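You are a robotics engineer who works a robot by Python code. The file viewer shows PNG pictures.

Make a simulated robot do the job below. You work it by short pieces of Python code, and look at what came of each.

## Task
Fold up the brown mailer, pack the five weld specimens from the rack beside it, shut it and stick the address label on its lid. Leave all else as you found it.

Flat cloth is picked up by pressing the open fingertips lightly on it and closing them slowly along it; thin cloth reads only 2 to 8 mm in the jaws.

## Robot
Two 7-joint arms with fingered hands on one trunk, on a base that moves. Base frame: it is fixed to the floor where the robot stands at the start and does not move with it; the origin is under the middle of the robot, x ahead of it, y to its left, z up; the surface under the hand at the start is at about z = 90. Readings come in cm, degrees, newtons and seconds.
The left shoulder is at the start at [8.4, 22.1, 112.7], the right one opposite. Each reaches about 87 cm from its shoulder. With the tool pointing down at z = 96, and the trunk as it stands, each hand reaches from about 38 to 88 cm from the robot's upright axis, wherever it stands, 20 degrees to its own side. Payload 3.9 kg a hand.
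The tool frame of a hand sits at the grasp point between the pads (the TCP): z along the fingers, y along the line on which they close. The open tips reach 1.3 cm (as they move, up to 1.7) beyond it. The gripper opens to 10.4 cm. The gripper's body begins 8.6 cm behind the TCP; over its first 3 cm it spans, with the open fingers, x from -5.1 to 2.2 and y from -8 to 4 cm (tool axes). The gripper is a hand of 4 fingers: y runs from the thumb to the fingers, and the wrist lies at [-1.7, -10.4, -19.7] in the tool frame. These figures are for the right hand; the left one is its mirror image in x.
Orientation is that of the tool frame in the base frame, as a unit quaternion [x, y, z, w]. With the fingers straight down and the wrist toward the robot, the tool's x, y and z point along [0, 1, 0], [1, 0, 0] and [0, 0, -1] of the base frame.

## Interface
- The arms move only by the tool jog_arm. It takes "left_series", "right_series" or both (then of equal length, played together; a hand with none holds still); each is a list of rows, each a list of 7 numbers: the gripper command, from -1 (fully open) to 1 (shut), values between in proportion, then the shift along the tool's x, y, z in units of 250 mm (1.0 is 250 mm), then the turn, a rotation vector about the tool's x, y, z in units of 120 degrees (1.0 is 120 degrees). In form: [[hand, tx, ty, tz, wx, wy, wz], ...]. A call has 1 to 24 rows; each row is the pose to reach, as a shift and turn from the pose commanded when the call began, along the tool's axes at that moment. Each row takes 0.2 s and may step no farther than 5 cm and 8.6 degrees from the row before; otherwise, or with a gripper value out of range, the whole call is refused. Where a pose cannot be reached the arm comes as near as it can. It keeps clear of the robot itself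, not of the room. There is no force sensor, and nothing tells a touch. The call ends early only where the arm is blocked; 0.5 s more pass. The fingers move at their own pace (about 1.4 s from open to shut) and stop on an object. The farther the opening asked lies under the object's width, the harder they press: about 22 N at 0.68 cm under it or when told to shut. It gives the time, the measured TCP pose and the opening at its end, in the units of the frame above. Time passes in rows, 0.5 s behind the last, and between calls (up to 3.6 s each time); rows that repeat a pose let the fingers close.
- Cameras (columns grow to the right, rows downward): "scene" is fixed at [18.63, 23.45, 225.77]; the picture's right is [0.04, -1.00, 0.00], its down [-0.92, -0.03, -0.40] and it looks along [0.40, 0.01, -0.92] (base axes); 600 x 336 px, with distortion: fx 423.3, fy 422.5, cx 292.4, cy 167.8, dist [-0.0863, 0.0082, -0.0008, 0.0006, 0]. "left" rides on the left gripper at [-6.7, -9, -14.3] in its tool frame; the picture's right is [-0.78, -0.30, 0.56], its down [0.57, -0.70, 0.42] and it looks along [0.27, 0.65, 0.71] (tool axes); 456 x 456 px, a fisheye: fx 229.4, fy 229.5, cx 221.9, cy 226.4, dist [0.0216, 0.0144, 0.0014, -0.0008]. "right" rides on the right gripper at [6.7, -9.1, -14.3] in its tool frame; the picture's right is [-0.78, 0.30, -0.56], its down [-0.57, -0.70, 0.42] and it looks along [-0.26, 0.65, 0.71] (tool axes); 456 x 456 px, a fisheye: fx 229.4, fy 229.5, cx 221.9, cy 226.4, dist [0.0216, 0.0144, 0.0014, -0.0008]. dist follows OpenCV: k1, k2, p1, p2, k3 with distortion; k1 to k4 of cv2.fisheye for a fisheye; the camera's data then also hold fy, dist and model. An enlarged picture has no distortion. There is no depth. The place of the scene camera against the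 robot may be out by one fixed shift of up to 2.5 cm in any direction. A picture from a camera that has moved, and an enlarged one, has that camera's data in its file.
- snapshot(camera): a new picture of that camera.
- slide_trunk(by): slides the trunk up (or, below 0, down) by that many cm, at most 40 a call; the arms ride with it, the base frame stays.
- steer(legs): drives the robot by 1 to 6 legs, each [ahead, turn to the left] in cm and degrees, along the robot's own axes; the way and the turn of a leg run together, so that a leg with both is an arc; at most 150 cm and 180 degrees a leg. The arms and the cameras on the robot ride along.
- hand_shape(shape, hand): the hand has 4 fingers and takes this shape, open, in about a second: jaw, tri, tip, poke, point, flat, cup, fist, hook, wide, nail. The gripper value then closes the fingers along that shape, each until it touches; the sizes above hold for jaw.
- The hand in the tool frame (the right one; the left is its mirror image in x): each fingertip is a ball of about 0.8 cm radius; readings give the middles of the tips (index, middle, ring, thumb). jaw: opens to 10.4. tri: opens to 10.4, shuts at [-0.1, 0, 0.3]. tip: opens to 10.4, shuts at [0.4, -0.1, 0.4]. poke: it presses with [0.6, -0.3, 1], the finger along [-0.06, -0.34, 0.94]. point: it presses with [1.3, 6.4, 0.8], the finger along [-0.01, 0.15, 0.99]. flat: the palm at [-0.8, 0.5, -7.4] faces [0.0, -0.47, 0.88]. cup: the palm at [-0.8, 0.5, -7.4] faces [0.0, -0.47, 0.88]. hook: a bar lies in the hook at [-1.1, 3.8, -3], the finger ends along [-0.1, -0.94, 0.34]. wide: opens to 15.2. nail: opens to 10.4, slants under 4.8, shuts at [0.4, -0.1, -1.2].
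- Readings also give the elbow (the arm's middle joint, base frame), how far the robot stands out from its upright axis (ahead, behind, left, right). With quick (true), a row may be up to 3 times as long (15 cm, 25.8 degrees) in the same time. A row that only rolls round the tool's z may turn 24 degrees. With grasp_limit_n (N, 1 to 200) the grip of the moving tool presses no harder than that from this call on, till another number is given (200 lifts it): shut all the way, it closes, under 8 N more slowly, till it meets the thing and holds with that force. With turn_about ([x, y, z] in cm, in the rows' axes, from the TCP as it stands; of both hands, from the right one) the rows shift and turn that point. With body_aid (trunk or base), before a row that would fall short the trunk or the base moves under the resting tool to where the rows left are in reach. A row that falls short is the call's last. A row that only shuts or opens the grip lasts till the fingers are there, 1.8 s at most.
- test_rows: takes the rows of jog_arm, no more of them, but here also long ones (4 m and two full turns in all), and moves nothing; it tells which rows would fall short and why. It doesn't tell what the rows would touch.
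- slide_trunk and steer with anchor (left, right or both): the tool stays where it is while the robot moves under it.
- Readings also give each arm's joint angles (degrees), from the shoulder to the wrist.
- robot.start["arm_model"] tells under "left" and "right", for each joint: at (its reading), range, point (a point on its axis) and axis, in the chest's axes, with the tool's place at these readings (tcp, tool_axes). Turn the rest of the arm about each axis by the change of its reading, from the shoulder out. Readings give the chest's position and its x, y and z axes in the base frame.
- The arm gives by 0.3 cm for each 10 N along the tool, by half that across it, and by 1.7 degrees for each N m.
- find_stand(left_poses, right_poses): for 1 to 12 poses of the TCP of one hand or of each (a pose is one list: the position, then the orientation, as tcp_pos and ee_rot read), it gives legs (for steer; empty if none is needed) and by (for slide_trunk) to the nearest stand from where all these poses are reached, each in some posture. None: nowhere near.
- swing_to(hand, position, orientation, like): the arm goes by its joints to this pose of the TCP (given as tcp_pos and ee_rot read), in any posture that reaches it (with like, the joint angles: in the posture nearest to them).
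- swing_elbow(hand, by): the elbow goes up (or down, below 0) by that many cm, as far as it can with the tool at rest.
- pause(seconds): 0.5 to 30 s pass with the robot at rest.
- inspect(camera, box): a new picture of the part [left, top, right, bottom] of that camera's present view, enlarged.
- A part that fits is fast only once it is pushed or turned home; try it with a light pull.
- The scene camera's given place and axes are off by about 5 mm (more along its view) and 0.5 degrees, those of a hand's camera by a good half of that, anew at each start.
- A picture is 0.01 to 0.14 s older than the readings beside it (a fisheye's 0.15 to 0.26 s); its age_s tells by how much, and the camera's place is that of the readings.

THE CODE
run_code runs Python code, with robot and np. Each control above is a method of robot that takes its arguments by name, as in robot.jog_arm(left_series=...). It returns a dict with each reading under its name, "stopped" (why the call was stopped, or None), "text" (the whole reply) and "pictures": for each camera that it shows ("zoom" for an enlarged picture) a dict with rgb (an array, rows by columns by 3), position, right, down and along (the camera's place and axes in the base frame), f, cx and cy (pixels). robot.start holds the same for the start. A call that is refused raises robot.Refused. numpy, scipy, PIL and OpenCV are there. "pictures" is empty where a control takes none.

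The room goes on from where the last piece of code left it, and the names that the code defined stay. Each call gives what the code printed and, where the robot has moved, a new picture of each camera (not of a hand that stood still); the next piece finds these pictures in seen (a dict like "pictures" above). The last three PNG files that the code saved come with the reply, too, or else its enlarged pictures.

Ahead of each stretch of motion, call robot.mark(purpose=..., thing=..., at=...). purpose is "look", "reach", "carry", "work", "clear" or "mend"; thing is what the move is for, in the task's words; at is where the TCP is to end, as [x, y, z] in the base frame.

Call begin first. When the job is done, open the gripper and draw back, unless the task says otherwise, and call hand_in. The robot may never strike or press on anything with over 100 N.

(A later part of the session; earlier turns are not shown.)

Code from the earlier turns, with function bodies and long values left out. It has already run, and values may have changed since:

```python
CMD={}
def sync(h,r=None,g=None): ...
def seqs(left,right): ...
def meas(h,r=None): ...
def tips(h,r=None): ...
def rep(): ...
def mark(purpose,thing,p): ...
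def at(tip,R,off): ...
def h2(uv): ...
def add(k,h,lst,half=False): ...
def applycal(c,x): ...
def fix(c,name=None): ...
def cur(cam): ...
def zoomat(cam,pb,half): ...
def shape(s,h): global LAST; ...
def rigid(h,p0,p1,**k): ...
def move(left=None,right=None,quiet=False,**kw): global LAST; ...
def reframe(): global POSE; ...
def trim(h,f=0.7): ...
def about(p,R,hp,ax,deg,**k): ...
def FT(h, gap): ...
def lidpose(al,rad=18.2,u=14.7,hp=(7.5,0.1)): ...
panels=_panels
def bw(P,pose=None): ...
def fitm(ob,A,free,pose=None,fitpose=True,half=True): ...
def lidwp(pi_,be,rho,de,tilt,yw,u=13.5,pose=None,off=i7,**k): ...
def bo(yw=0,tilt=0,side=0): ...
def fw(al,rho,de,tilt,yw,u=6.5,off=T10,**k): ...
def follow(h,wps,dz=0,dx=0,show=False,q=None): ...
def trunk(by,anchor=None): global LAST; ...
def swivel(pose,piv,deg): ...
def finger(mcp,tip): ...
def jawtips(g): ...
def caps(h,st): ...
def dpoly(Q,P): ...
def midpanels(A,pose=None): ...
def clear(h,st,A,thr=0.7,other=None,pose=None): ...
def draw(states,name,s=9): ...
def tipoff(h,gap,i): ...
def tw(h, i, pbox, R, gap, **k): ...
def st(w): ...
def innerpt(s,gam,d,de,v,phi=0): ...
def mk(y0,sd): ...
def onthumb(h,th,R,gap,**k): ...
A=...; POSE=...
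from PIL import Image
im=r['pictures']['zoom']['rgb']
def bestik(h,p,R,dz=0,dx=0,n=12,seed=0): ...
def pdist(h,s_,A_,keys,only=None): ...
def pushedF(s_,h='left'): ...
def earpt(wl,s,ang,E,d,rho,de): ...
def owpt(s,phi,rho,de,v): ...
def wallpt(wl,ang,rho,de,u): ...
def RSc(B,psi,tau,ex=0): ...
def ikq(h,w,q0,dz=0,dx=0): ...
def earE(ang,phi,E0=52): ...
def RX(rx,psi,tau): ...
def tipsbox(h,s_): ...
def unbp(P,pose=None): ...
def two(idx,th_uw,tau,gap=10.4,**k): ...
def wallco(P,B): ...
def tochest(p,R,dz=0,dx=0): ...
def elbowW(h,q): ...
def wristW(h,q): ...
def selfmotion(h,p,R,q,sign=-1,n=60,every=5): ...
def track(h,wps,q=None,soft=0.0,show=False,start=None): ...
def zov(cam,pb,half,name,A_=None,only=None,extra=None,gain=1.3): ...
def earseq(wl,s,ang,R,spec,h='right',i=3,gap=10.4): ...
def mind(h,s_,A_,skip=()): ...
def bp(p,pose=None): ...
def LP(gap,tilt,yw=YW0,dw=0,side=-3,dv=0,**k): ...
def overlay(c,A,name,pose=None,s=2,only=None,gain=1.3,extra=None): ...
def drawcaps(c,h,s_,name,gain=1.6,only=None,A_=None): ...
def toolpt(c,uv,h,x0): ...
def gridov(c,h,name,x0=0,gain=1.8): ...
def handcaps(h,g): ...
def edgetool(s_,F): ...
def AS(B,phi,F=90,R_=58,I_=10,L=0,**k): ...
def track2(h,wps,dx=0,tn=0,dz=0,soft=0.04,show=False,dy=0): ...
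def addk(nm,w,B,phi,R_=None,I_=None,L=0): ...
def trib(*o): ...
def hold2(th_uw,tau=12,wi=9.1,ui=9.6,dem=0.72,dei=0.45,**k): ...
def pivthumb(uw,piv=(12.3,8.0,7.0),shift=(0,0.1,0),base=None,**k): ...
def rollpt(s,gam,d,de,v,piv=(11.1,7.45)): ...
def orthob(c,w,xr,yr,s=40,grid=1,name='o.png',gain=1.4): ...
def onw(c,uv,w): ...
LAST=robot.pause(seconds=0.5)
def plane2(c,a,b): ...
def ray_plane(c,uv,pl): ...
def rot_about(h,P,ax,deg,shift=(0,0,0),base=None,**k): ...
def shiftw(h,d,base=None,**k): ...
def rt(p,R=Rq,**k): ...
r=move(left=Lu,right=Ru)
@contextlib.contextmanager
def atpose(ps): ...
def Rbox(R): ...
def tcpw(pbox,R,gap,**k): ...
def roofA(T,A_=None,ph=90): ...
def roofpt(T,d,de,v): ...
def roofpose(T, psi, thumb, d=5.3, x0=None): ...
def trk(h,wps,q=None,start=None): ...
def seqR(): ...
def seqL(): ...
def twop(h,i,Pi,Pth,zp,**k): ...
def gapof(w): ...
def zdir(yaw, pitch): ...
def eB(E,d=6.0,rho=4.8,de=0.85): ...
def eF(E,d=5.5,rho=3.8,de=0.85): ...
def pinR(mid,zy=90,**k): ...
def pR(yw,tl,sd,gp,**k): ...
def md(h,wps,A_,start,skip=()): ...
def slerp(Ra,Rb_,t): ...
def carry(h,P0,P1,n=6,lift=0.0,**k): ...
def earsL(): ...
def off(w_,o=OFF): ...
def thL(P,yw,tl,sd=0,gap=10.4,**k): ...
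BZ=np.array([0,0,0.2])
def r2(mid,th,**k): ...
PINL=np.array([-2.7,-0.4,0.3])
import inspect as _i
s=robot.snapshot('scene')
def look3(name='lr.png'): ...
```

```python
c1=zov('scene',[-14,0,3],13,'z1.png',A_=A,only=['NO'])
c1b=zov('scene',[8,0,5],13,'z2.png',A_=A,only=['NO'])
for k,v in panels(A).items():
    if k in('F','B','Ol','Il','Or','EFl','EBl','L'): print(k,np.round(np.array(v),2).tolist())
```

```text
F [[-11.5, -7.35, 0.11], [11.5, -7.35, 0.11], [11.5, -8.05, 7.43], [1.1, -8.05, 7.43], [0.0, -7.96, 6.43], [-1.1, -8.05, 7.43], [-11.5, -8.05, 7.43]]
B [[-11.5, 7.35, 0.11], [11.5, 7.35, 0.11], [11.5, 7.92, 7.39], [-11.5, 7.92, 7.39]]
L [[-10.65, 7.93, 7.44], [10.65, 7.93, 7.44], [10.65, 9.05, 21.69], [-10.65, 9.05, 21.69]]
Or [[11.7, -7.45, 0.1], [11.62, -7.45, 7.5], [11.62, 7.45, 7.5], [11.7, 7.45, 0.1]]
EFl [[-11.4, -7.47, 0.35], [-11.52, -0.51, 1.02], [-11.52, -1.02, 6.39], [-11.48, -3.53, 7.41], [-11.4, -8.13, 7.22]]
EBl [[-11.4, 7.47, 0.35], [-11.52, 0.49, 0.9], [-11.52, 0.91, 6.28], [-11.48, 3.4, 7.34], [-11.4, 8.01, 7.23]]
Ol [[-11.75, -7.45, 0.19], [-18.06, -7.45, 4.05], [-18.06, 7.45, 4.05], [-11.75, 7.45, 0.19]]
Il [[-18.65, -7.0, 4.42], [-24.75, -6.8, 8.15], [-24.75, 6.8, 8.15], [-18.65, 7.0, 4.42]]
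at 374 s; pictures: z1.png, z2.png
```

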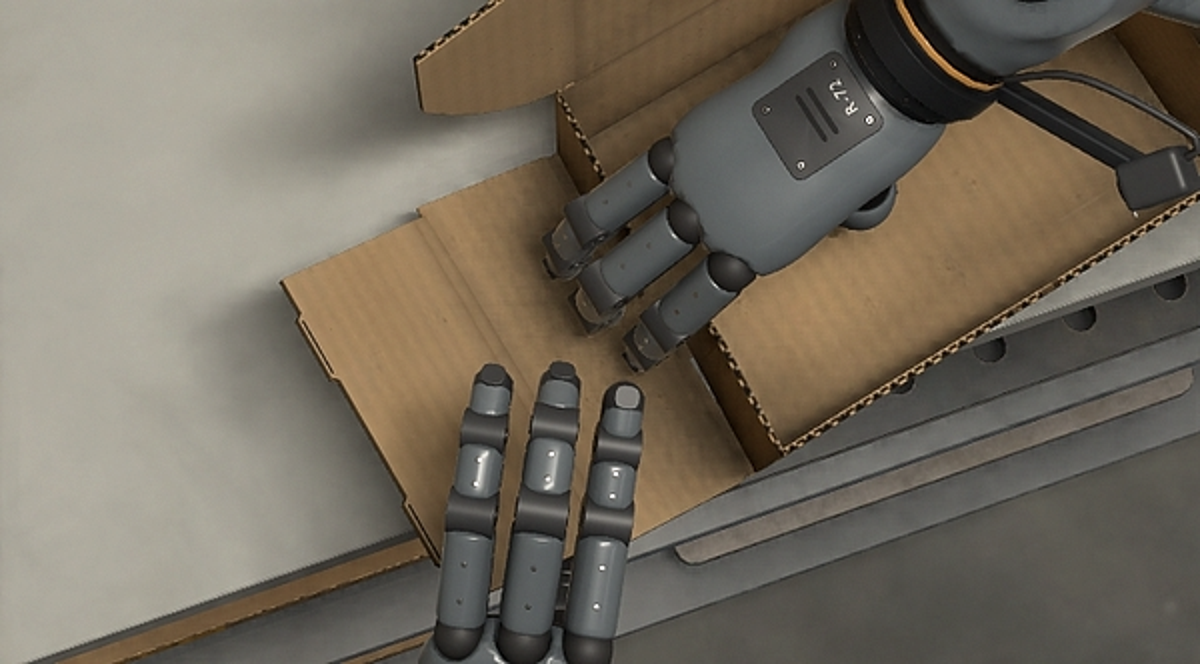

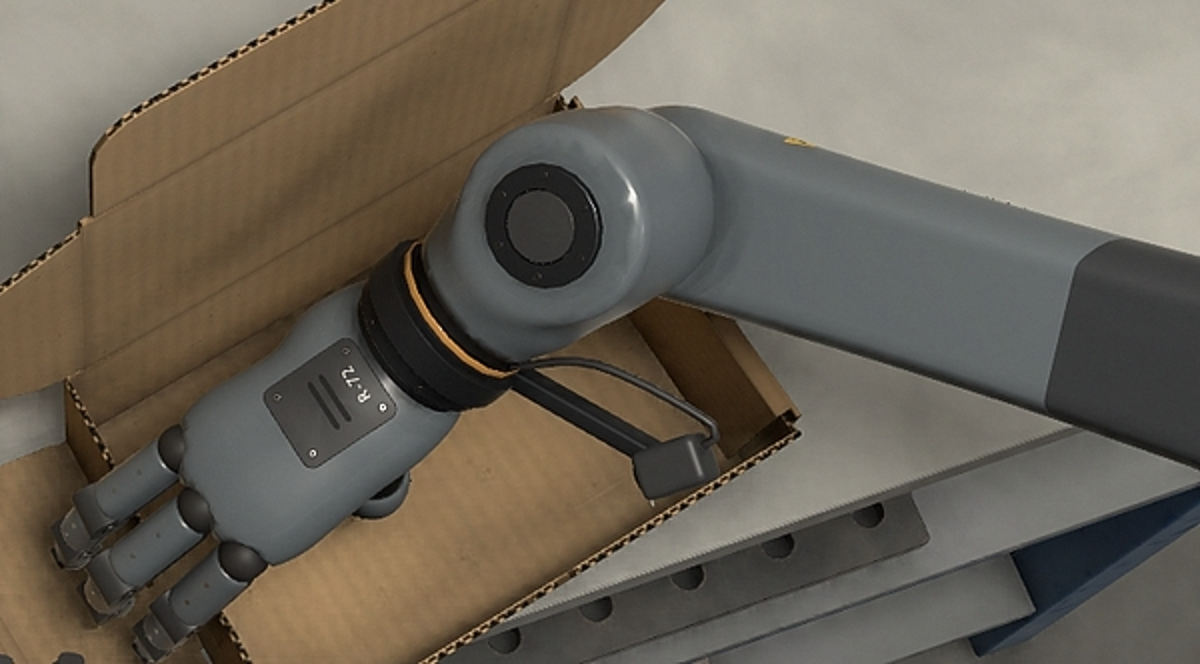

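```python
ob=[(c1,'Il',2,(281,281)),(c1,'Ol',2,(417,208)),(c1,'F',6,(784,452)),(c1,'Ol',0,(752,474)),(c1,'Ol',3,(556,154)),(c1,'B',3,(558,92)),(c1b,'F',2,(801,433)),(c1b,'B',2,(574,98))]
ps,A2=fitm(ob,A,['Ol','F','B'],pose=list(POSE))
print(ps,A2)
print(CMD['right'] if isinstance(CMD,dict) else CMD)
print(unbp(np.array([6.21,2.41,0.91]),ps))
```

```text
pose [ 9.16  3.25 11.36] {'Ol': 32.6, 'F': 85.7, 'B': 86.2} res [0.13 0.21 0.13 0.09 0.05 0.17 0.13 0.18]
[np.float64(9.16421413753847), np.float64(3.2454574602703543), np.float64(11.35836762717709)] {'B': 86.2, 'L': 0, 'F': 85.7, 'Rr': 90, 'Ir': 90, 'Or': 90.6, 'EBr': 90, 'EFr': 90, 'Dr': 4.6, 'EFl': 89, 'EBl': 89, 'Ol': 32.6}
[array([0.77, 1.21, 1.58]), array([[ 0.19, -0.96, -0.2 ],
       [-0.98, -0.18, -0.04],
       [ 0.01,  0.2 , -0.98]]), -0.8594857122213682]
[-3.04 -0.24  0.9 ]
at 374 s; pictures: none, as the robot has not moved
```

```python
POSE[:]=ps; A.update(A2)
print(np.round(tipsbox('right',CMD['right']),2))
print(np.round(tipsbox('left',CMD['left']),2))
print(np.round([unbp(t) for t in tips('right')],2)); print(np.round([unbp(t) for t in tips('left')],2))
print(PINL)
w=pR(90,25,0,9.2); print(w)
print(owpt(-1,32.6,6.5,0.85,-4.3), owpt(-1,59,5.8,0.85,-4.6))
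```

```text
[[-14.12  -1.44   2.33]
 [-14.11   0.8    2.3 ]
 [-14.     3.15   2.69]
 [ -3.12  -0.4    0.3 ]]
[[-16.57  -4.05  14.68]
 [-18.32  -2.58  14.67]
 [-20.42  -1.39  14.7 ]
 [-18.21  -4.16   2.82]]
[[-13.3   -1.29   2.43]
 [-14.48   0.85   3.04]
 [-14.19   3.17   3.16]
 [ -3.03  -0.23   0.91]]
[[-16.72  -4.13  14.32]
 [-18.48  -2.63  14.63]
 [-20.41  -1.27  14.49]
 [-18.23  -4.13   3.03]]
[-2.7 -0.4  0.3]
{'p': array([1.84, 1.36, 2.71]), 'R': array([[ 0.2 , -0.89, -0.41],
       [-0.98, -0.18, -0.08],
       [ 0.  ,  0.42, -0.91]]), 'g': -0.7692307692307689, 'v': 4.5, 'a': 8.0, 'n': None}
[-17.73  -4.3    2.89] [-15.52  -4.6    4.63]
at 374 s; pictures: none, as the robot has not moved
```

```python
PINL=np.array([-3.1,-0.4,0.3])
for tl,gp,ph in [(10,9.67,32.6),(15,9.67,42),(20,9.67,50),(25,9.3,59),(25,8.9,59),(32,9.67,62),(38,10.4,65)]:
    w=pR(90,tl,0,gp); s_=st(w)
    A_=dict(A); A_['Ol']=ph
    print(tl,gp,ph,np.round(tipsbox('right',s_),1).tolist())
    print('   ',clear('right',s_,A_,0.35))
```

```text
10 9.67 32.6 [[-14.2, -1.6, 2.0], [-14.2, 0.7, 2.0], [-14.1, 3.0, 2.4], [-3.1, -0.4, 0.3]]
    thT/base:-0.7 midT/Ol:-0.6 idxT/Ol:-0.6 thT/table:-0.5 idxP/EFl:-0.5 ringP/EBl:-0.4 ringT/Ol:-0.2 midP/EBl:0.1
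15 9.67 42 [[-14.0, -1.6, 2.9], [-14.0, 0.7, 2.9], [-13.9, 3.0, 3.3], [-3.1, -0.4, 0.3]]
    thT/base:-0.7 thT/table:-0.5 idxP/EFl:-0.3 midT/Ol:-0.3 idxT/Ol:-0.3 ringP/EBl:-0.2 idxM/EFl:-0.1 ringT/Ol:0.1 ringM/EBl:0.3
20 9.67 50 [[-13.7, -1.6, 3.9], [-13.7, 0.7, 3.9], [-13.6, 3.0, 4.2], [-3.1, -0.4, 0.3]]
    thT/base:-0.7 thT/table:-0.5 idxM/EFl:-0.2 idxP/EFl:-0.0 ringM/EBl:0.0 midT/Ol:0.0 ringP/EBl:0.1 idxT/Ol:0.1
25 9.3 59 [[-13.0, -1.5, 4.6], [-13.0, 0.7, 4.6], [-12.8, 3.0, 5.0], [-3.1, -0.4, 0.3]]
    thT/base:-0.7 thT/table:-0.5 idxM/EFl:-0.5 ringM/EBl:-0.4 idxT/EFl:-0.1 midM/EBl:0.0 ringT/EBl:0.0 midT/EBl:0.2
25 8.9 59 [[-12.6, -1.5, 4.5], [-12.7, 0.7, 4.5], [-12.5, 3.0, 4.8], [-3.1, -0.4, 0.3]]
    thT/base:-0.7 idxM/EFl:-0.7 ringM/EBl:-0.7 thT/table:-0.5 idxT/EFl:-0.4 midM/EBl:-0.3 ringT/EBl:-0.3 midT/EBl:-0.1
32 9.67 62 [[-12.7, -1.6, 6.0], [-12.7, 0.7, 6.0], [-12.5, 3.0, 6.3], [-3.1, -0.4, 0.3]]
    thT/base:-0.7 thT/table:-0.5 ringT/EBl:-0.3 idxT/EFl:-0.2 ringM/EBl:-0.2 idxM/EFl:-0.1 midT/EBl:0.1
38 10.4 65 [[-12.7, -1.6, 7.4], [-12.7, 0.7, 7.4], [-12.4, 3.1, 7.7], [-3.1, -0.4, 0.3]]
    thT/base:-0.7 thT/table:-0.5 ringT/EBl:0.1 wrist/Rr:0.2 wrist/Ir:0.2 wrist/Or:0.2
at 374 s; pictures: none, as the robot has not moved
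```

```python
Rw=[pR(90,15,0,9.67,n=2),pR(90,20,0,9.67,n=2),pR(90,25,0,9.3,n=2),pR(90,26,0,9.3,n=1)]
Lw=[thL(owpt(-1,ph,rho,0.85,v)+BZ,-40,86,n=n) for ph,rho,v,n in [(38,6.4,-4.2,2),(46,6.2,-4.4,2),(54,5.9,-4.5,2),(59,5.8,-4.6,1)]]
for w,ph in zip(Lw,(38,46,54,59)):
    A_=dict(A);A_['Ol']=ph
    print(clear('left',st(w),A_,0.8,other=st(Rw[2])))
mark('work','brown mailer: raise the left side wall',Lw[-1]['p'])
move(Lw,Rw)
A['Ol']=59
c1=zov('scene',[-10,0,3],16,'z1.png',A_=A)
c2=zov('left',[-12,0,4],14,'z2.png',A_=A)
c3=zov('right',[-12,0,4],14,'z3.png',A_=A)
```

```text
thT/Ol:-0.2 thT/Rl:0.1 thI/Rl:0.2 thI/Ol:0.2 thI/Il:0.3 thM/Rl:0.3 thM/Ol:0.3 thM/Il:0.3 thT/Il:0.4
thT/Ol:-0.2 thT/Rl:0.3 thI/Ol:0.3 thI/Rl:0.3 thM/Ol:0.4 thM/Rl:0.4 thI/Il:0.5 thM/Il:0.6 thT/Il:0.7
thT/Ol:-0.2 thI/Ol:0.5 thT/Rl:0.5 thI/Rl:0.6 thM/Ol:0.6 thM/Rl:0.7
thT/Ol:-0.2 thI/Ol:0.6 thT/Rl:0.6 thM/Ol:0.7 thI/Rl:0.7 thM/Rl:0.8
t 376.0
 left p[-5.27 -3.96 10.82] err[-0.16  0.14 -0.05] rot[0.42 0.4  0.13] gap 9.15 q[-21, 10, -49, 100, -2, 46, -9]
    tool tips [[-1.23, 5.71, 0.33], [1.1, 6.01, 0.35], [3.48, 5.84, 0.19], [-0.11, -5.63, 0.12]]
    box tips [[-3.8, -3.95, 16.48], [-5.83, -2.8, 16.8], [-8.0, -1.82, 16.67], [-5.34, -4.21, 5.19]]
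 right p[1.47 1.5  3.6 ] err[0.03 0.21 0.78] rot[ 0.28 -1.68 -0.07] gap 9.57 q[20, 66, -49, 91, -44, 57, 77]
    tool tips [[1.19, 5.56, 0.43], [-1.12, 5.46, 0.39], [-3.39, 5.42, -0.02], [0.03, -5.58, 0.22]]
    box tips [[-3.44, -0.7, 5.5], [-3.79, 1.59, 5.49], [-4.03, 3.86, 5.85], [6.37, 2.44, 1.1]]
at 378 s; pictures: scene, right, left, z1.png, z2.png, z3.png
```

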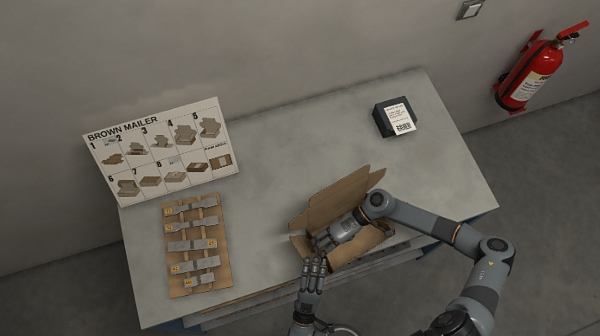

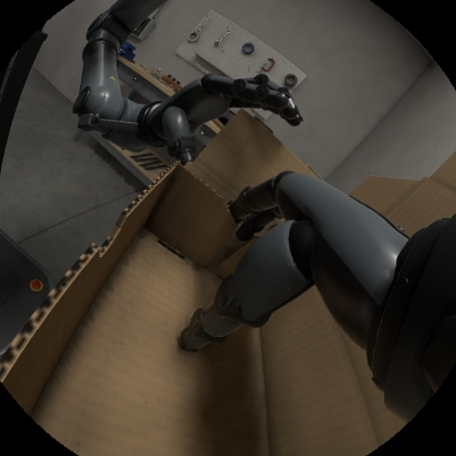

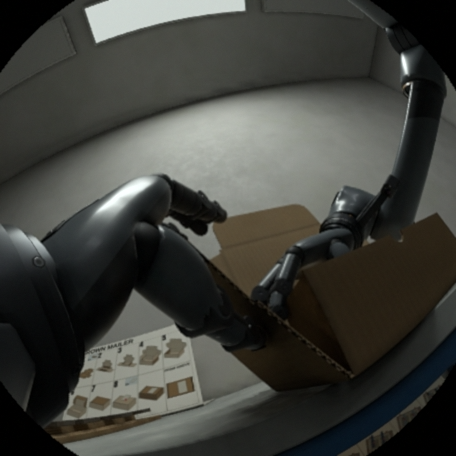

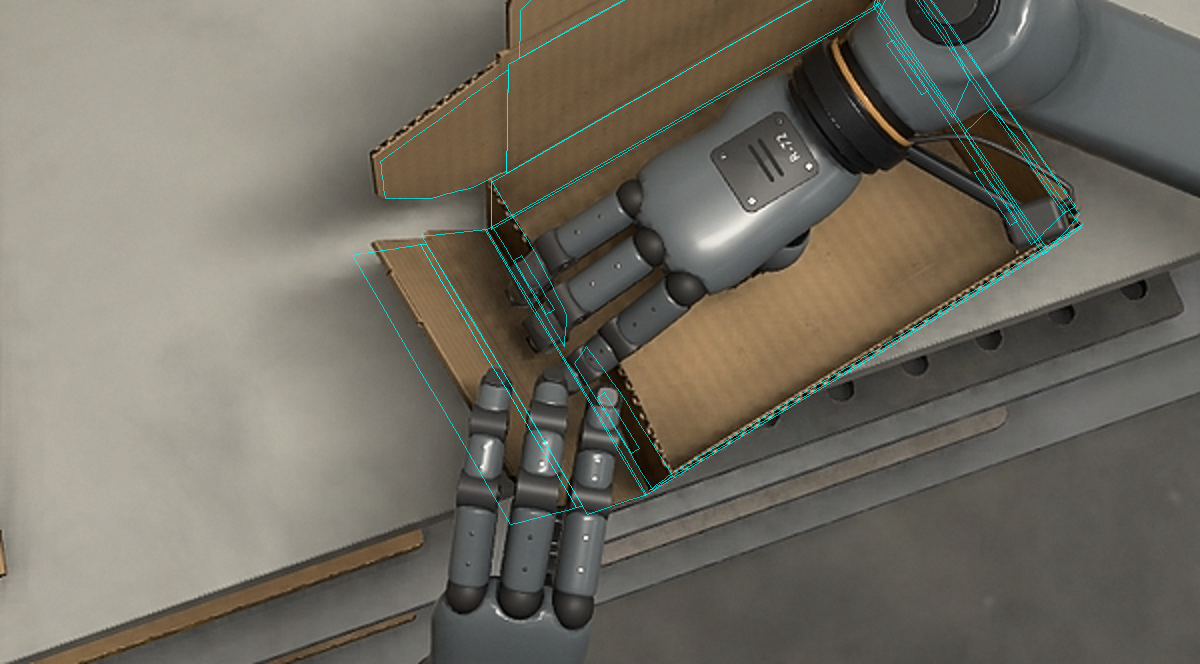

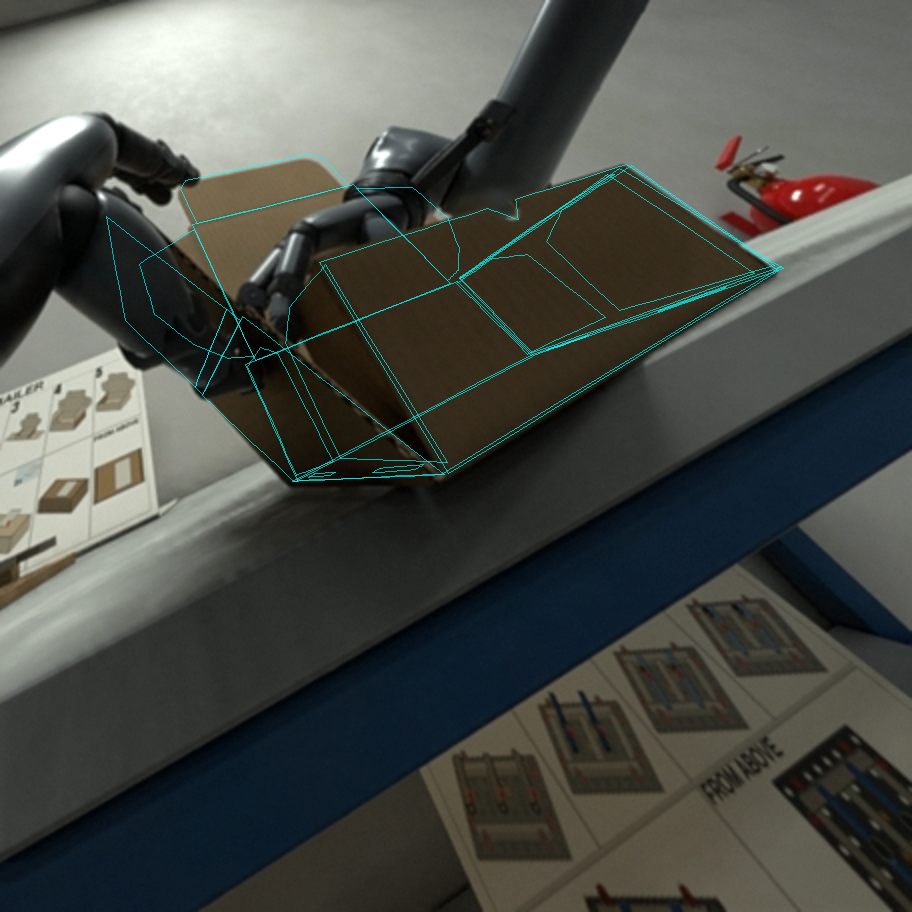

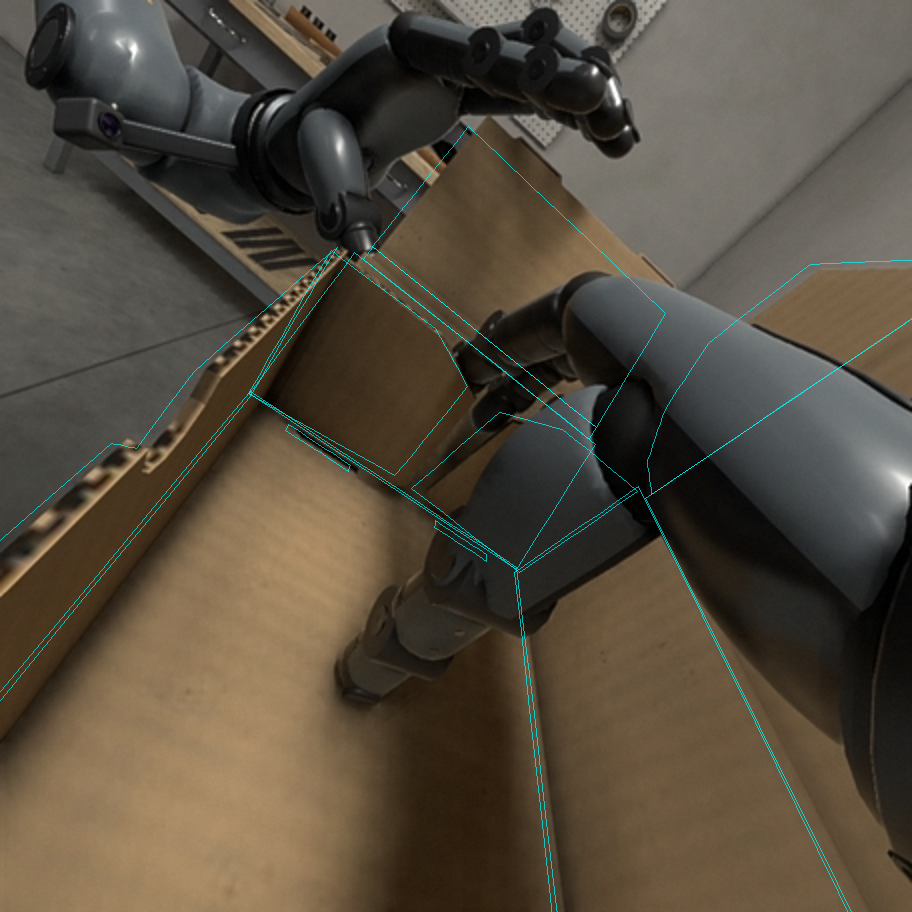

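```python
A['Ol']=60; A['Rl']=4; A['Il']=3
def offb(w,dz=0.7):
    w2=dict(w); w2['p']=w['p']+np.array([0,0,dz]); return w2
print(mind('right',st(offb(pR(90,38,0,10.4))),A,skip=('base','table')))
path=[(90,32,0,9.7),(90,39,0,10.4),(84,40,2,9.6),(78,39,4,8.6),(72,36,6,7.4),(64,30,8,6),(50,22,10,4.5),(30,14,12,3.5),(10,10,14,3),(0,10,14,3)]
for p_ in path:
    w=offb(pR(*p_)); s_=st(w)
    print(p_,np.round(tipsbox('right',s_),1).tolist()[:3])
    print('    ',clear('right',s_,A,0.9,other=CMD['left']))
```

```text
(-0.04, 'thT/base')
(90, 32, 0, 9.7) [[-12.7, -1.6, 6.7], [-12.8, 0.7, 6.7], [-12.5, 3.0, 7.0]]
     ringT/EBl:-0.1 thT/base:-0.0 idxT/EFl:0.1 thT/table:0.2 midT/EBl:0.3 ringM/EBl:0.4 idxM/EFl:0.5
(90, 39, 0, 10.4) [[-12.5, -1.6, 8.3], [-12.5, 0.7, 8.2], [-12.3, 3.1, 8.6]]
     thT/base:-0.0 thT/table:0.2 ringT/EBl:0.6 wrist/Rr:0.6 wrist/Or:0.6 wrist/Ir:0.6
(84, 40, 2, 9.6) [[-11.8, -0.4, 8.0], [-11.6, 1.8, 7.9], [-11.1, 4.1, 8.1]]
     thT/base:-0.0 ringT/EBl:0.0 wrist/Rr:0.1 wrist/Or:0.1 wrist/Ir:0.2 thT/table:0.2 midT/EBl:0.2 cam/F:0.8 idxT/EFl:0.9
(78, 39, 4, 8.6) [[-11.1, 0.6, 7.2], [-10.6, 2.8, 7.1], [-9.9, 5.0, 7.2]]
     thT/base:-0.0 wrist/Rr:-0.0 wrist/Or:-0.0 midT/EBl:0.0 wrist/Ir:0.1 thT/table:0.2 idxT/EBl:0.3 wrist/EFr:0.6 ringT/EBl:0.8
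(72, 36, 6, 7.4) [[-10.2, 1.4, 6.2], [-9.6, 3.4, 5.9], [-8.7, 5.5, 6.0]]
     thT/base:-0.0 thT/table:0.2 wrist/Rr:0.3 wrist/Or:0.3 wrist/Ir:0.4 idxT/EBl:0.5 wrist/EFr:0.6
(64, 30, 8, 6) [[-9.2, 2.1, 4.7], [-8.4, 3.9, 4.4], [-7.2, 5.8, 4.5]]
     thT/base:-0.0 thT/table:0.2 ringM/B:0.7 ringT/B:0.8 ringM/L:0.9 ringP/L:0.9
(50, 22, 10, 4.5) [[-7.8, 2.8, 3.3], [-6.5, 4.3, 2.9], [-5.0, 5.9, 2.9]]
     thT/base:-0.0 ringP/B:0.1 ringM/B:0.2 thT/table:0.2 ringP/L:0.2 ringM/L:0.3 ringT/B:0.3
(30, 14, 12, 3.5) [[-6.1, 3.6, 2.3], [-4.5, 4.5, 1.8], [-2.6, 5.5, 1.8]]
     ringP/B:-0.3 ringM/B:-0.2 thT/base:-0.0 thT/table:0.2 ringT/B:0.3 ringP/L:0.7 midP/B:0.7 ringT/base:0.8 midM/B:0.8
(10, 10, 14, 3) [[-4.5, 3.9, 1.9], [-2.7, 4.3, 1.4], [-0.6, 4.5, 1.3]]
     thT/base:-0.0 thT/table:0.2 ringT/base:0.3 ringP/B:0.3 midT/base:0.4 ringM/B:0.4 ringT/table:0.5 midT/table:0.6 midP/B:0.7
(0, 10, 14, 3) [[-3.7, 4.1, 1.9], [-1.9, 4.1, 1.4], [0.2, 4.0, 1.3]]
     thT/base:-0.0 thT/table:0.2 ringT/base:0.3 midT/base:0.4 ringT/table:0.5 midT/table:0.6 idxT/base:0.8
at 378 s; pictures: none, as the robot has not moved
```

```python
path=[(90,32,0,9.7),(90,39,0,10.4),(84,40,2,9.6),(78,38,4,8.6),(72,35,6,7.2),(64,29,8,5.6),(50,22,10,3.8),(30,14,12,2.6),(10,10,14,2.2),(-5,10,14,2.2)]
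for p_ in path[5:]:
    w=offb(pR(*p_)); s_=st(w)
    print(p_,np.round(tipsbox('right',s_),1).tolist()[:3])
    print('    ',clear('right',s_,A,0.9,other=CMD['left']))
RP=[(0,-40,5.6),(20,-46,5.6),(40,-54,5.6),(60,-64,5.4),(90,-78,5),(120,-87,4.2),(140,-90,3.6),(160,-90,3),(178,-90,2.8)]
for fin in [(10,10,14,2.2),(-5,10,14,2.2),(-15,10,14,2.2)]:
    sR=st(offb(pR(*fin)))
    print(fin)
    for T,psi,wt in RP[3:]:
        wl=roofpose(T,psi,(-12.6,-4.5,wt))
        print('  ',T,clear('right',sR,roofA(T),1.2,other=st(wl)))
print(track2('right',[pR(*p_) for p_ in path]))
```

```text
(64, 29, 8, 5.6) [[-9.0, 1.9, 4.4], [-8.1, 3.8, 4.1], [-7.0, 5.6, 4.2]]
     thT/base:-0.0 thT/table:0.2 ringM/B:0.9
(50, 22, 10, 3.8) [[-7.3, 2.4, 3.0], [-6.0, 3.9, 2.6], [-4.6, 5.4, 2.7]]
     thT/base:-0.0 thT/table:0.2 ringP/B:0.4 ringM/B:0.5 ringP/L:0.6 ringM/L:0.7 ringT/B:0.7
(30, 14, 12, 2.6) [[-5.7, 2.8, 2.0], [-4.1, 3.8, 1.6], [-2.2, 4.7, 1.6]]
     thT/base:-0.0 thT/table:0.2 ringP/B:0.3 ringM/B:0.4 ringT/base:0.6 midT/base:0.6 ringT/table:0.8 midT/table:0.8
(10, 10, 14, 2.2) [[-4.4, 3.2, 1.7], [-2.6, 3.5, 1.2], [-0.6, 3.8, 1.2]]
     thT/base:-0.0 ringT/base:0.1 thT/table:0.2 midT/base:0.2 ringT/table:0.3 midT/table:0.4 idxT/base:0.7
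(-5, 10, 14, 2.2) [[-3.4, 3.4, 1.7], [-1.6, 3.2, 1.2], [0.4, 3.0, 1.2]]
     thT/base:-0.0 ringT/base:0.1 thT/table:0.2 midT/base:0.2 ringT/table:0.3 midT/table:0.4 idxT/base:0.7
(10, 10, 14, 2.2)
Traceback (most recent call last):
  File "code216", line 13, in <module>
    print('  ',T,clear('right',sR,roofA(T),1.2,other=st(wl)))
                                                     ~~^^^^
  File "code71", line 20, in st
    def st(w): return [np.array(w['p'],float),w['R'],w['g']]
                                ~^^^^^
TypeError: tuple indices must be integers or slices, not str
at 378 s; pictures: none, as the robot has not moved
```

```python
x=roofpose(60,-64,(-12.6,-4.5,5.4)); print(type(x),len(x)); print(x)
```

```text
<class 'tuple'> 2
({'p': array([-0.07, -3.34,  8.79]), 'R': array([[-0.52,  0.6 ,  0.61],
       [ 0.81,  0.12,  0.57],
       [ 0.27,  0.79, -0.55]]), 'g': -0.2639294946190722, 'v': 4.5, 'a': 8.0, 'n': None}, array([52.09,  6.57]))
at 378 s; pictures: none, as the robot has not moved
```

```python
for fin in [(10,12,12,2.4),(-5,12,12,2.4),(-15,12,12,2.4)]:
    sR=st(offb(pR(*fin)))
    print(fin,np.round(tipsbox('right',sR),1).tolist())
    for T,psi,wt in RP[3:]:
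        wl,x=roofpose(T,psi,(-12.6,-4.5,wt))
        print('  ',T,np.round(x,1),clear('right',sR,roofA(T),1.5,other=st(wl)))
path[-2]=(10,12,12,2.4); path[-1]=(-5,12,12,2.4)
print(track2('right',[pR(*p_) for p_ in path]))
for T,psi,wt in RP:
    wl,x=roofpose(T,psi,(-12.6,-4.5,wt))
    print(T,np.round(x,1),np.round(tipsbox('left',st(wl)),1).tolist(), {k:v for k,v in roofA(T).items() if k in('Ol','Rl','Il')})
```

```text
(10, 12, 12, 2.4) [[-4.4, 3.3, 1.9], [-2.6, 3.7, 1.5], [-0.6, 3.9, 1.4], [-3.1, -0.4, 1.0]]
   60 [52.1  6.6] thT/base:-0.0 thT/table:0.2 ringT/base:0.4 midT/base:0.4 ringT/table:0.6 midT/table:0.6 idxT/base:0.9 ringP/B:1.0 ringM/B:1.1
   90 [31.5  6.2] idxP/Il:-0.3 thT/base:-0.0 thT/table:0.2 ringT/base:0.4 midT/base:0.4 palm/Il:0.6 ringT/table:0.6 midT/table:0.6 idxT/base:0.9
   120 [15.4  5.2] idxM/Il:-0.2 thT/base:-0.0 thT/table:0.2 idxT/Il:0.2 ringT/base:0.4 midT/base:0.4 ringT/table:0.6 midT/table:0.6 idxP/Il:0.7
   140 [6.6 4.1] thT/base:-0.0 thT/table:0.2 ringT/base:0.4 midT/base:0.4 ringT/table:0.6 midT/table:0.6 idxT/base:0.9 ringP/B:1.0 ringM/B:1.1
   160 [-1.2  2.6] thT/base:-0.0 thT/table:0.2 ringT/base:0.4 midT/base:0.4 ringT/table:0.6 midT/table:0.6 idxT/base:0.9 ringP/B:1.0 ringM/B:1.1
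   178 [-12.8   1.1] thT/base:-0.0 thT/table:0.2 ringT/base:0.4 midT/base:0.4 ringT/table:0.6 midT/table:0.6 idxT/base:0.9 ringP/B:1.0 ringM/B:1.1
(-5, 12, 12, 2.4) [[-3.4, 3.5, 1.9], [-1.6, 3.4, 1.5], [0.5, 3.1, 1.4], [-3.1, -0.4, 1.0]]
   60 [52.1  6.6] thT/base:-0.0 thT/table:0.2 ringT/base:0.4 midT/base:0.4 ringT/table:0.6 midT/table:0.6 idxT/base:0.9 cam/o_idxP:1.0 idxT/table:1.1
   90 [31.5  6.2] thT/base:-0.0 thT/table:0.2 ringT/base:0.4 midT/base:0.4 ringT/table:0.6 midT/table:0.6 idxP/Il:0.7 thP/Il:0.8 idxT/base:0.9
   120 [15.4  5.2] thT/base:-0.0 thT/table:0.2 ringT/base:0.4 midT/base:0.4 ringT/table:0.6 midT/table:0.6 idxT/base:0.9 idxM/Il:1.1 idxT/table:1.1
   140 [6.6 4.1] thT/base:-0.0 thT/table:0.2 ringT/base:0.4 midT/base:0.4 ringT/table:0.6 midT/table:0.6 idxT/base:0.9 idxT/table:1.1 thP/o_midP:1.1
   160 [-1.2  2.6] thT/base:-0.0 thT/table:0.2 ringT/base:0.4 midT/base:0.4 ringT/table:0.6 midT/table:0.6 idxT/base:0.9 idxT/table:1.1 thI/base:1.5
   178 [-12.8   1.1] thT/base:-0.0 thT/table:0.2 ringT/base:0.4 midT/base:0.4 ringT/table:0.6 midT/table:0.6 idxT/base:0.9 idxT/table:1.1 thI/base:1.5
(-15, 12, 12, 2.4) [[-2.7, 3.5, 1.9], [-0.9, 3.1, 1.5], [1.0, 2.4, 1.4], [-3.1, -0.4, 1.0]]
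   60 [52.1  6.6] cam/o_idxP:-0.5 cam/o_idxM:-0.1 thT/base:-0.0 thT/table:0.2 ringT/base:0.4 midT/base:0.4 camarm/o_idxP:0.6 ringT/table:0.6 midT/table:0.6
   90 [31.5  6.2] cam/o_palm:-0.4 thT/base:-0.0 cam/o_idxP:-0.0 thT/table:0.2 thP/Il:0.3 ringT/base:0.4 midT/base:0.4 ringT/table:0.6 midT/table:0.6
   120 [15.4  5.2] thT/base:-0.0 thT/table:0.2 ringT/base:0.4 midT/base:0.4 ringT/table:0.6 midT/table:0.6 thP/o_midM:0.7 thP/o_midT:0.8 idxT/base:0.9
   140 [6.6 4.1] thT/base:-0.0 thT/table:0.2 ringT/base:0.4 midT/base:0.4 ringT/table:0.6 midT/table:0.6 thP/o_midP:0.7 thP/o_midM:0.7 thK/o_midM:0.8
   160 [-1.2  2.6] thT/base:-0.0 thT/table:0.2 ringT/base:0.4 midT/base:0.4 ringT/table:0.6 midT/table:0.6 idxT/base:0.9 thK/o_midP:1.0 idxT/table:1.1
   178 [-12.8   1.1] thT/base:-0.0 thT/table:0.2 ringT/base:0.4 midT/base:0.4 ringT/table:0.6 midT/table:0.6 idxT/base:0.9 idxT/table:1.1 thI/base:1.5
[55, 53, 49, 53, 56, 53, 50, 48, 44, 40, 37, 34, 31, 28, 25, 22, 20, 18]
0 [95.9  6.3] [[-12.5, -5.0, 13.5], [-14.1, -3.7, 13.3], [-16.0, -2.6, 13.1], [-12.6, -4.5, 5.6]] {'Ol': 90, 'Rl': 0.0, 'Il': 0.0}
20 [81.2  6.5] [[-10.6, -5.1, 13.4], [-12.0, -3.6, 13.6], [-13.8, -2.3, 13.9], [-12.6, -4.5, 5.6]] {'Ol': 90, 'Rl': 10.4, 'Il': 9.6}
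40 [66.4  6.6] [[-8.7, -5.2, 12.7], [-9.8, -3.5, 13.2], [-11.3, -2.0, 13.9], [-12.6, -4.5, 5.6]] {'Ol': 90, 'Rl': 20.8, 'Il': 19.2}
60 [52.1  6.6] [[-7.1, -5.3, 11.4], [-7.9, -3.4, 12.0], [-8.9, -1.6, 12.8], [-12.6, -4.5, 5.4]] {'Ol': 90, 'Rl': 31.200000000000003, 'Il': 28.799999999999997}
90 [31.5  6.2] [[-5.8, -5.4, 8.7], [-6.1, -3.4, 9.1], [-6.5, -1.3, 9.8], [-12.6, -4.5, 5.0]] {'Ol': 90, 'Rl': 46.800000000000004, 'Il': 43.199999999999996}
120 [15.4  5.2] [[-6.1, -5.4, 5.8], [-6.1, -3.4, 5.9], [-6.2, -1.3, 6.4], [-12.6, -4.5, 4.2]] {'Ol': 90, 'Rl': 62.400000000000006, 'Il': 57.599999999999994}
140 [6.6 4.1] [[-7.0, -5.4, 4.1], [-7.0, -3.4, 4.1], [-7.0, -1.3, 4.5], [-12.6, -4.5, 3.6]] {'Ol': 90, 'Rl': 72.8, 'Il': 67.2}
160 [-1.2  2.6] [[-8.4, -5.3, 2.8], [-8.4, -3.4, 2.8], [-8.4, -1.4, 3.2], [-12.6, -4.5, 3.0]] {'Ol': 90, 'Rl': 83.2, 'Il': 76.8}
178 [-12.8   1.1] [[-10.0, -5.2, 2.1], [-10.0, -3.4, 2.1], [-9.9, -1.5, 2.5], [-12.6, -4.5, 2.8]] {'Ol': 90, 'Rl': 92.56, 'Il': 85.44}
at 378 s; pictures: none, as the robot has not moved
```

```python
path=[(90,33,0,9.8,1),(90,39,0,10.4,2),(84,40,2,9.6,2),(78,38,4,8.6,1),(72,35,6,7.2,2),(64,29,8,5.6,2),(50,22,10,3.9,3),(30,15,12,2.9,3),(10,12,12,2.4,3),(-4,12,12,2.4,2)]
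Rw=[pR(*p_[:4],n=p_[4]) for p_ in path]
mark('work','brown mailer: hold the base down while the left wall is folded',Rw[-1]['p'])
move(None,Rw)
c1=zov('scene',[-6,0,3],20,'z1.png',A_=A)
c2=zov('left',[-12,0,4],14,'z2.png',A_=A)
c3=zov('right',[-12,0,4],14,'z3.png',A_=A)
```

```text
NOTE ['stopped in row 5 (right hand): the arm was blocked; the commanded pose is now the measured one']
STOPPED stopped in row 5 (right hand): the arm was blocked; the commanded pose is now the measured one
t 380.2
 left p[-5.17 -3.98 10.9 ] err[-0.06  0.13  0.03] rot[0.29 0.27 0.08] gap 9.31 q[-21, 10, -49, 100, -2, 45, -8]
    tool tips [[-1.23, 5.71, 0.33], [1.1, 6.01, 0.35], [3.48, 5.84, 0.19], [-0.11, -5.51, 0.2]]
    box tips [[-3.71, -3.95, 16.57], [-5.74, -2.81, 16.88], [-7.91, -1.82, 16.74], [-5.19, -4.16, 5.39]]
 right p[2.73 2.77 6.08] err[-3.35 -1.36  5.09] rot[28.66 14.88 88.36] gap 9.28 q[15, 62, -43, 85, -32, 66, 66]
    tool tips [[1.24, 5.39, 0.4], [-1.04, 5.63, 0.39], [-3.4, 5.6, 0.07], [0.03, -5.58, 0.22]]
    box tips [[-1.45, 0.68, 9.07], [-2.04, 2.89, 9.27], [-2.25, 5.24, 9.55], [6.9, 3.58, 2.46]]
Traceback (most recent call last):
  File "code219", line 5, in <module>
    move(None,Rw)
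    ~~~~^^^^^^^^^
  File "code29", line 11, in move
    if r['stopped']: print('STOPPED',r['stopped']); rep(); raise RuntimeError('stopped')
                                                           ^^^^^^^^^^^^^^^^^^^^^^^^^^^^^
RuntimeError: stopped
at 380 s; pictures: scene, right
```

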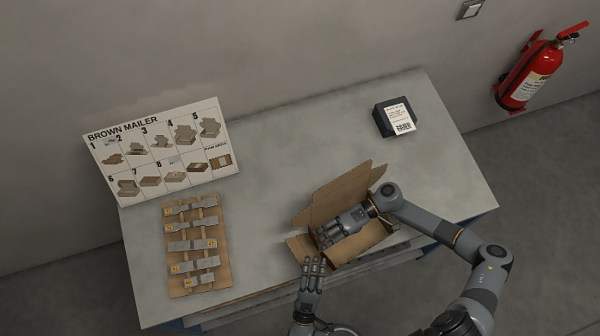

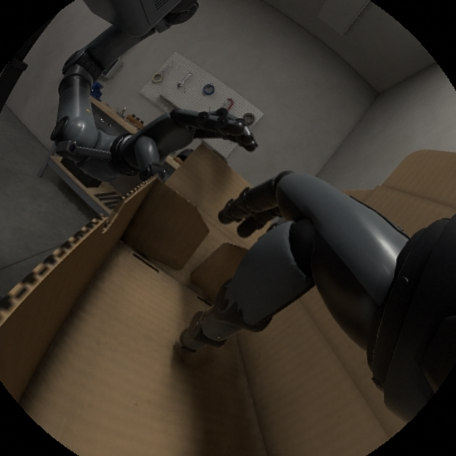

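```python
print(LAST['text'][:1500] if 'text' in LAST else LAST.keys())
c1=zov('scene',[0,0,3],20,'z1.png',A_=A)
c2=zov('left',[-6,0,4],18,'z2.png',A_=A)
c3=zov('right',[-12,0,4],14,'z3.png',A_=A)
```

```text
clock: 380.2
left_tcp_pos: [41.03, 14.92, 100.9]
left_ee_rot: [0.551, 0.48, 0.452, 0.512]
left_finger_gap: 9.31
left_shape: jaw
left_fingertips: [[-1.23, 5.71, 0.33], [1.1, 6.01, 0.35], [3.48, 5.84, 0.19], [-0.11, -5.51, 0.2]]
left_joint angles: [-21.4, 10.0, -48.9, 99.7, -1.5, 45.4, -8.5]
left_elbow: [-12.02, 21.54, 102.18]
right_tcp_pos: [50.16, 9.97, 96.08]
right_ee_rot: [-0.259, 0.909, 0.317, -0.079]
right_finger_gap: 9.28
right_shape: jaw
right_fingertips: [[1.24, 5.39, 0.4], [-1.04, 5.63, 0.39], [-3.4, 5.6, 0.07], [0.03, -5.58, 0.22]]
right_joint angles: [15.1, 62.1, -43.2, 84.9, -32.4, 66.1, 66.0]
right_elbow: [39.62, -30.71, 116.22]
right joints allow a turn about the tool's z of: [210.0, -270.0]
trunk travel left (down, up): [-75.2, 18.8]
robot x, y, heading: [2.67, 1.84, 30.9]
stands out: [51.2, 24.1, 31.4, 53.7]
chest position: [2.72, 1.42, 129.97]
chest axes: [[0.8581, 0.5135, 0.0002], [-0.5135, 0.8581, 0.0], [-0.0001, -0.0001, 1.0]]
stopped in row 5 (right hand): the arm was blocked; the commanded pose is now the measured one
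at 384 s; pictures: z1.png, z2.png, z3.png
```

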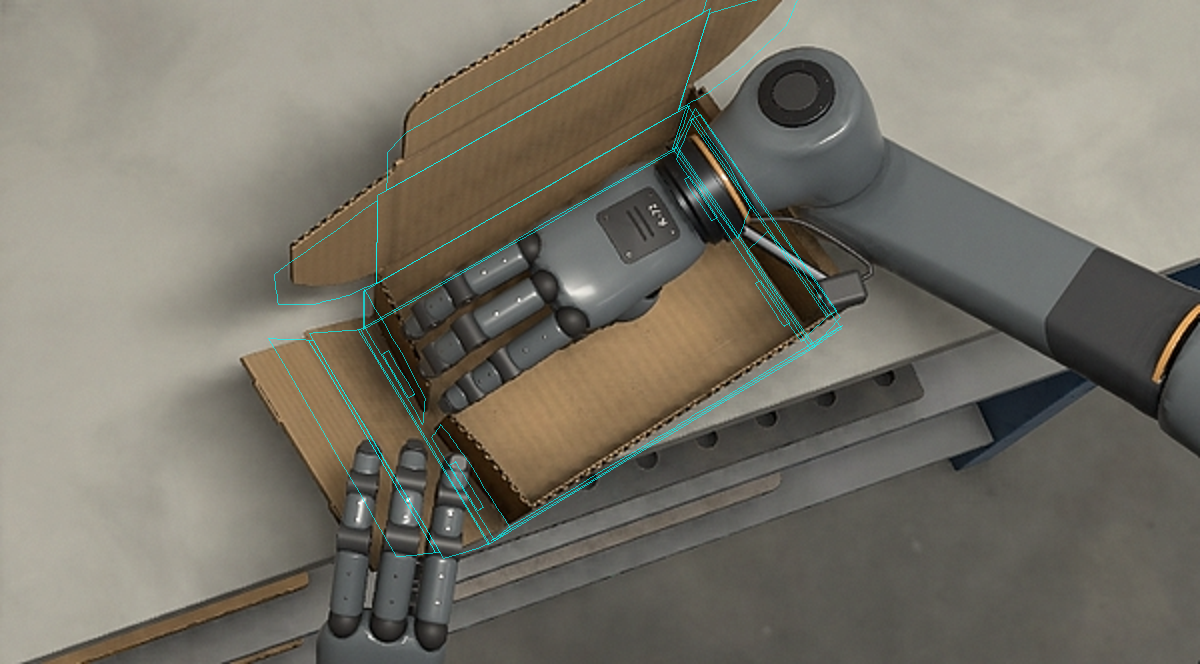

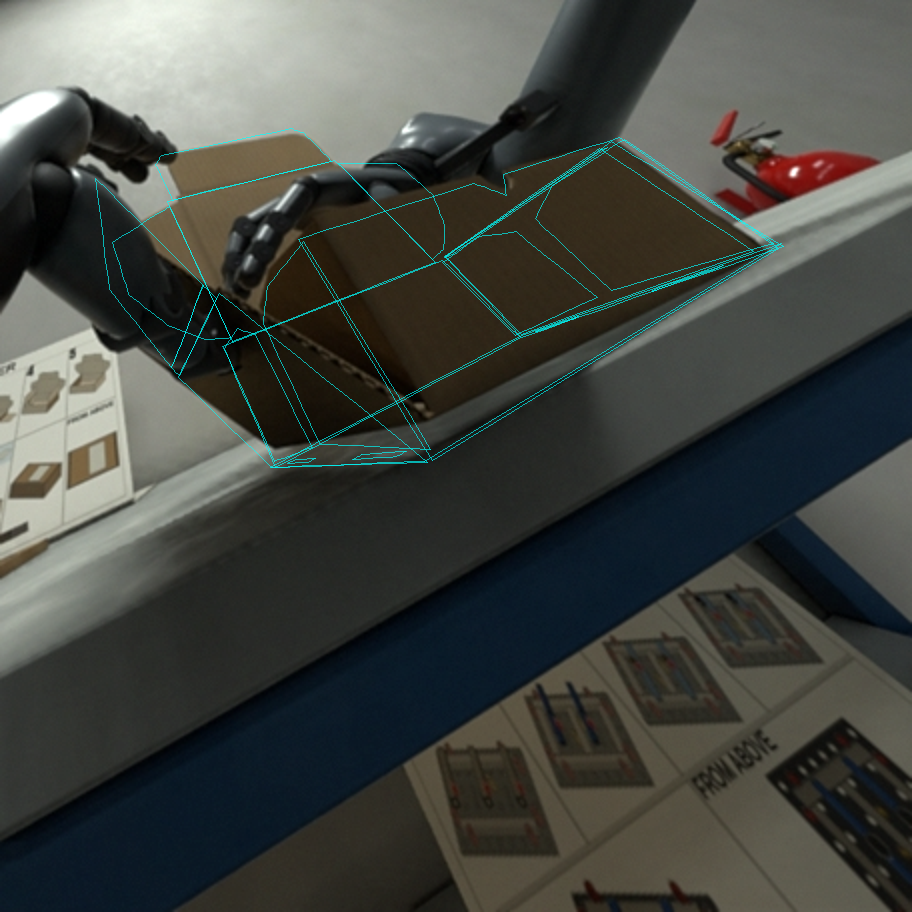

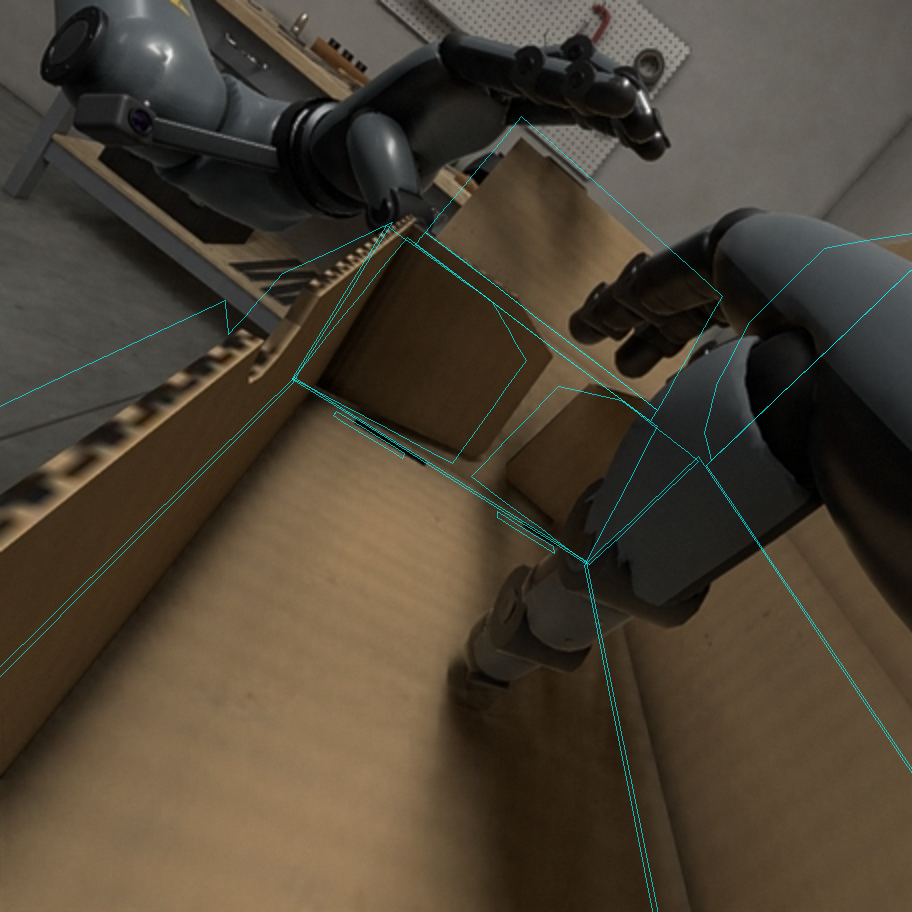

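```python
sync('right')
print(CMD['right'])
c1=zov('scene',[-12,0,3],13,'z1.png',A_=A,only=['NO'])
c1b=zov('scene',[9,0,5],13,'z2.png',A_=A,only=['NO'])
c2=zov('left',[-4,-7,3],18,'z3.png',A_=A,only=['NO'],gain=1.8)
```

```text
[array([2.73, 2.77, 6.08]), array([[ 0.18, -0.77, -0.61],
       [-0.98, -0.15, -0.1 ],
       [-0.02,  0.62, -0.79]]), 0.5384615384615385]
at 387 s; pictures: z1.png, z2.png, z3.png
```

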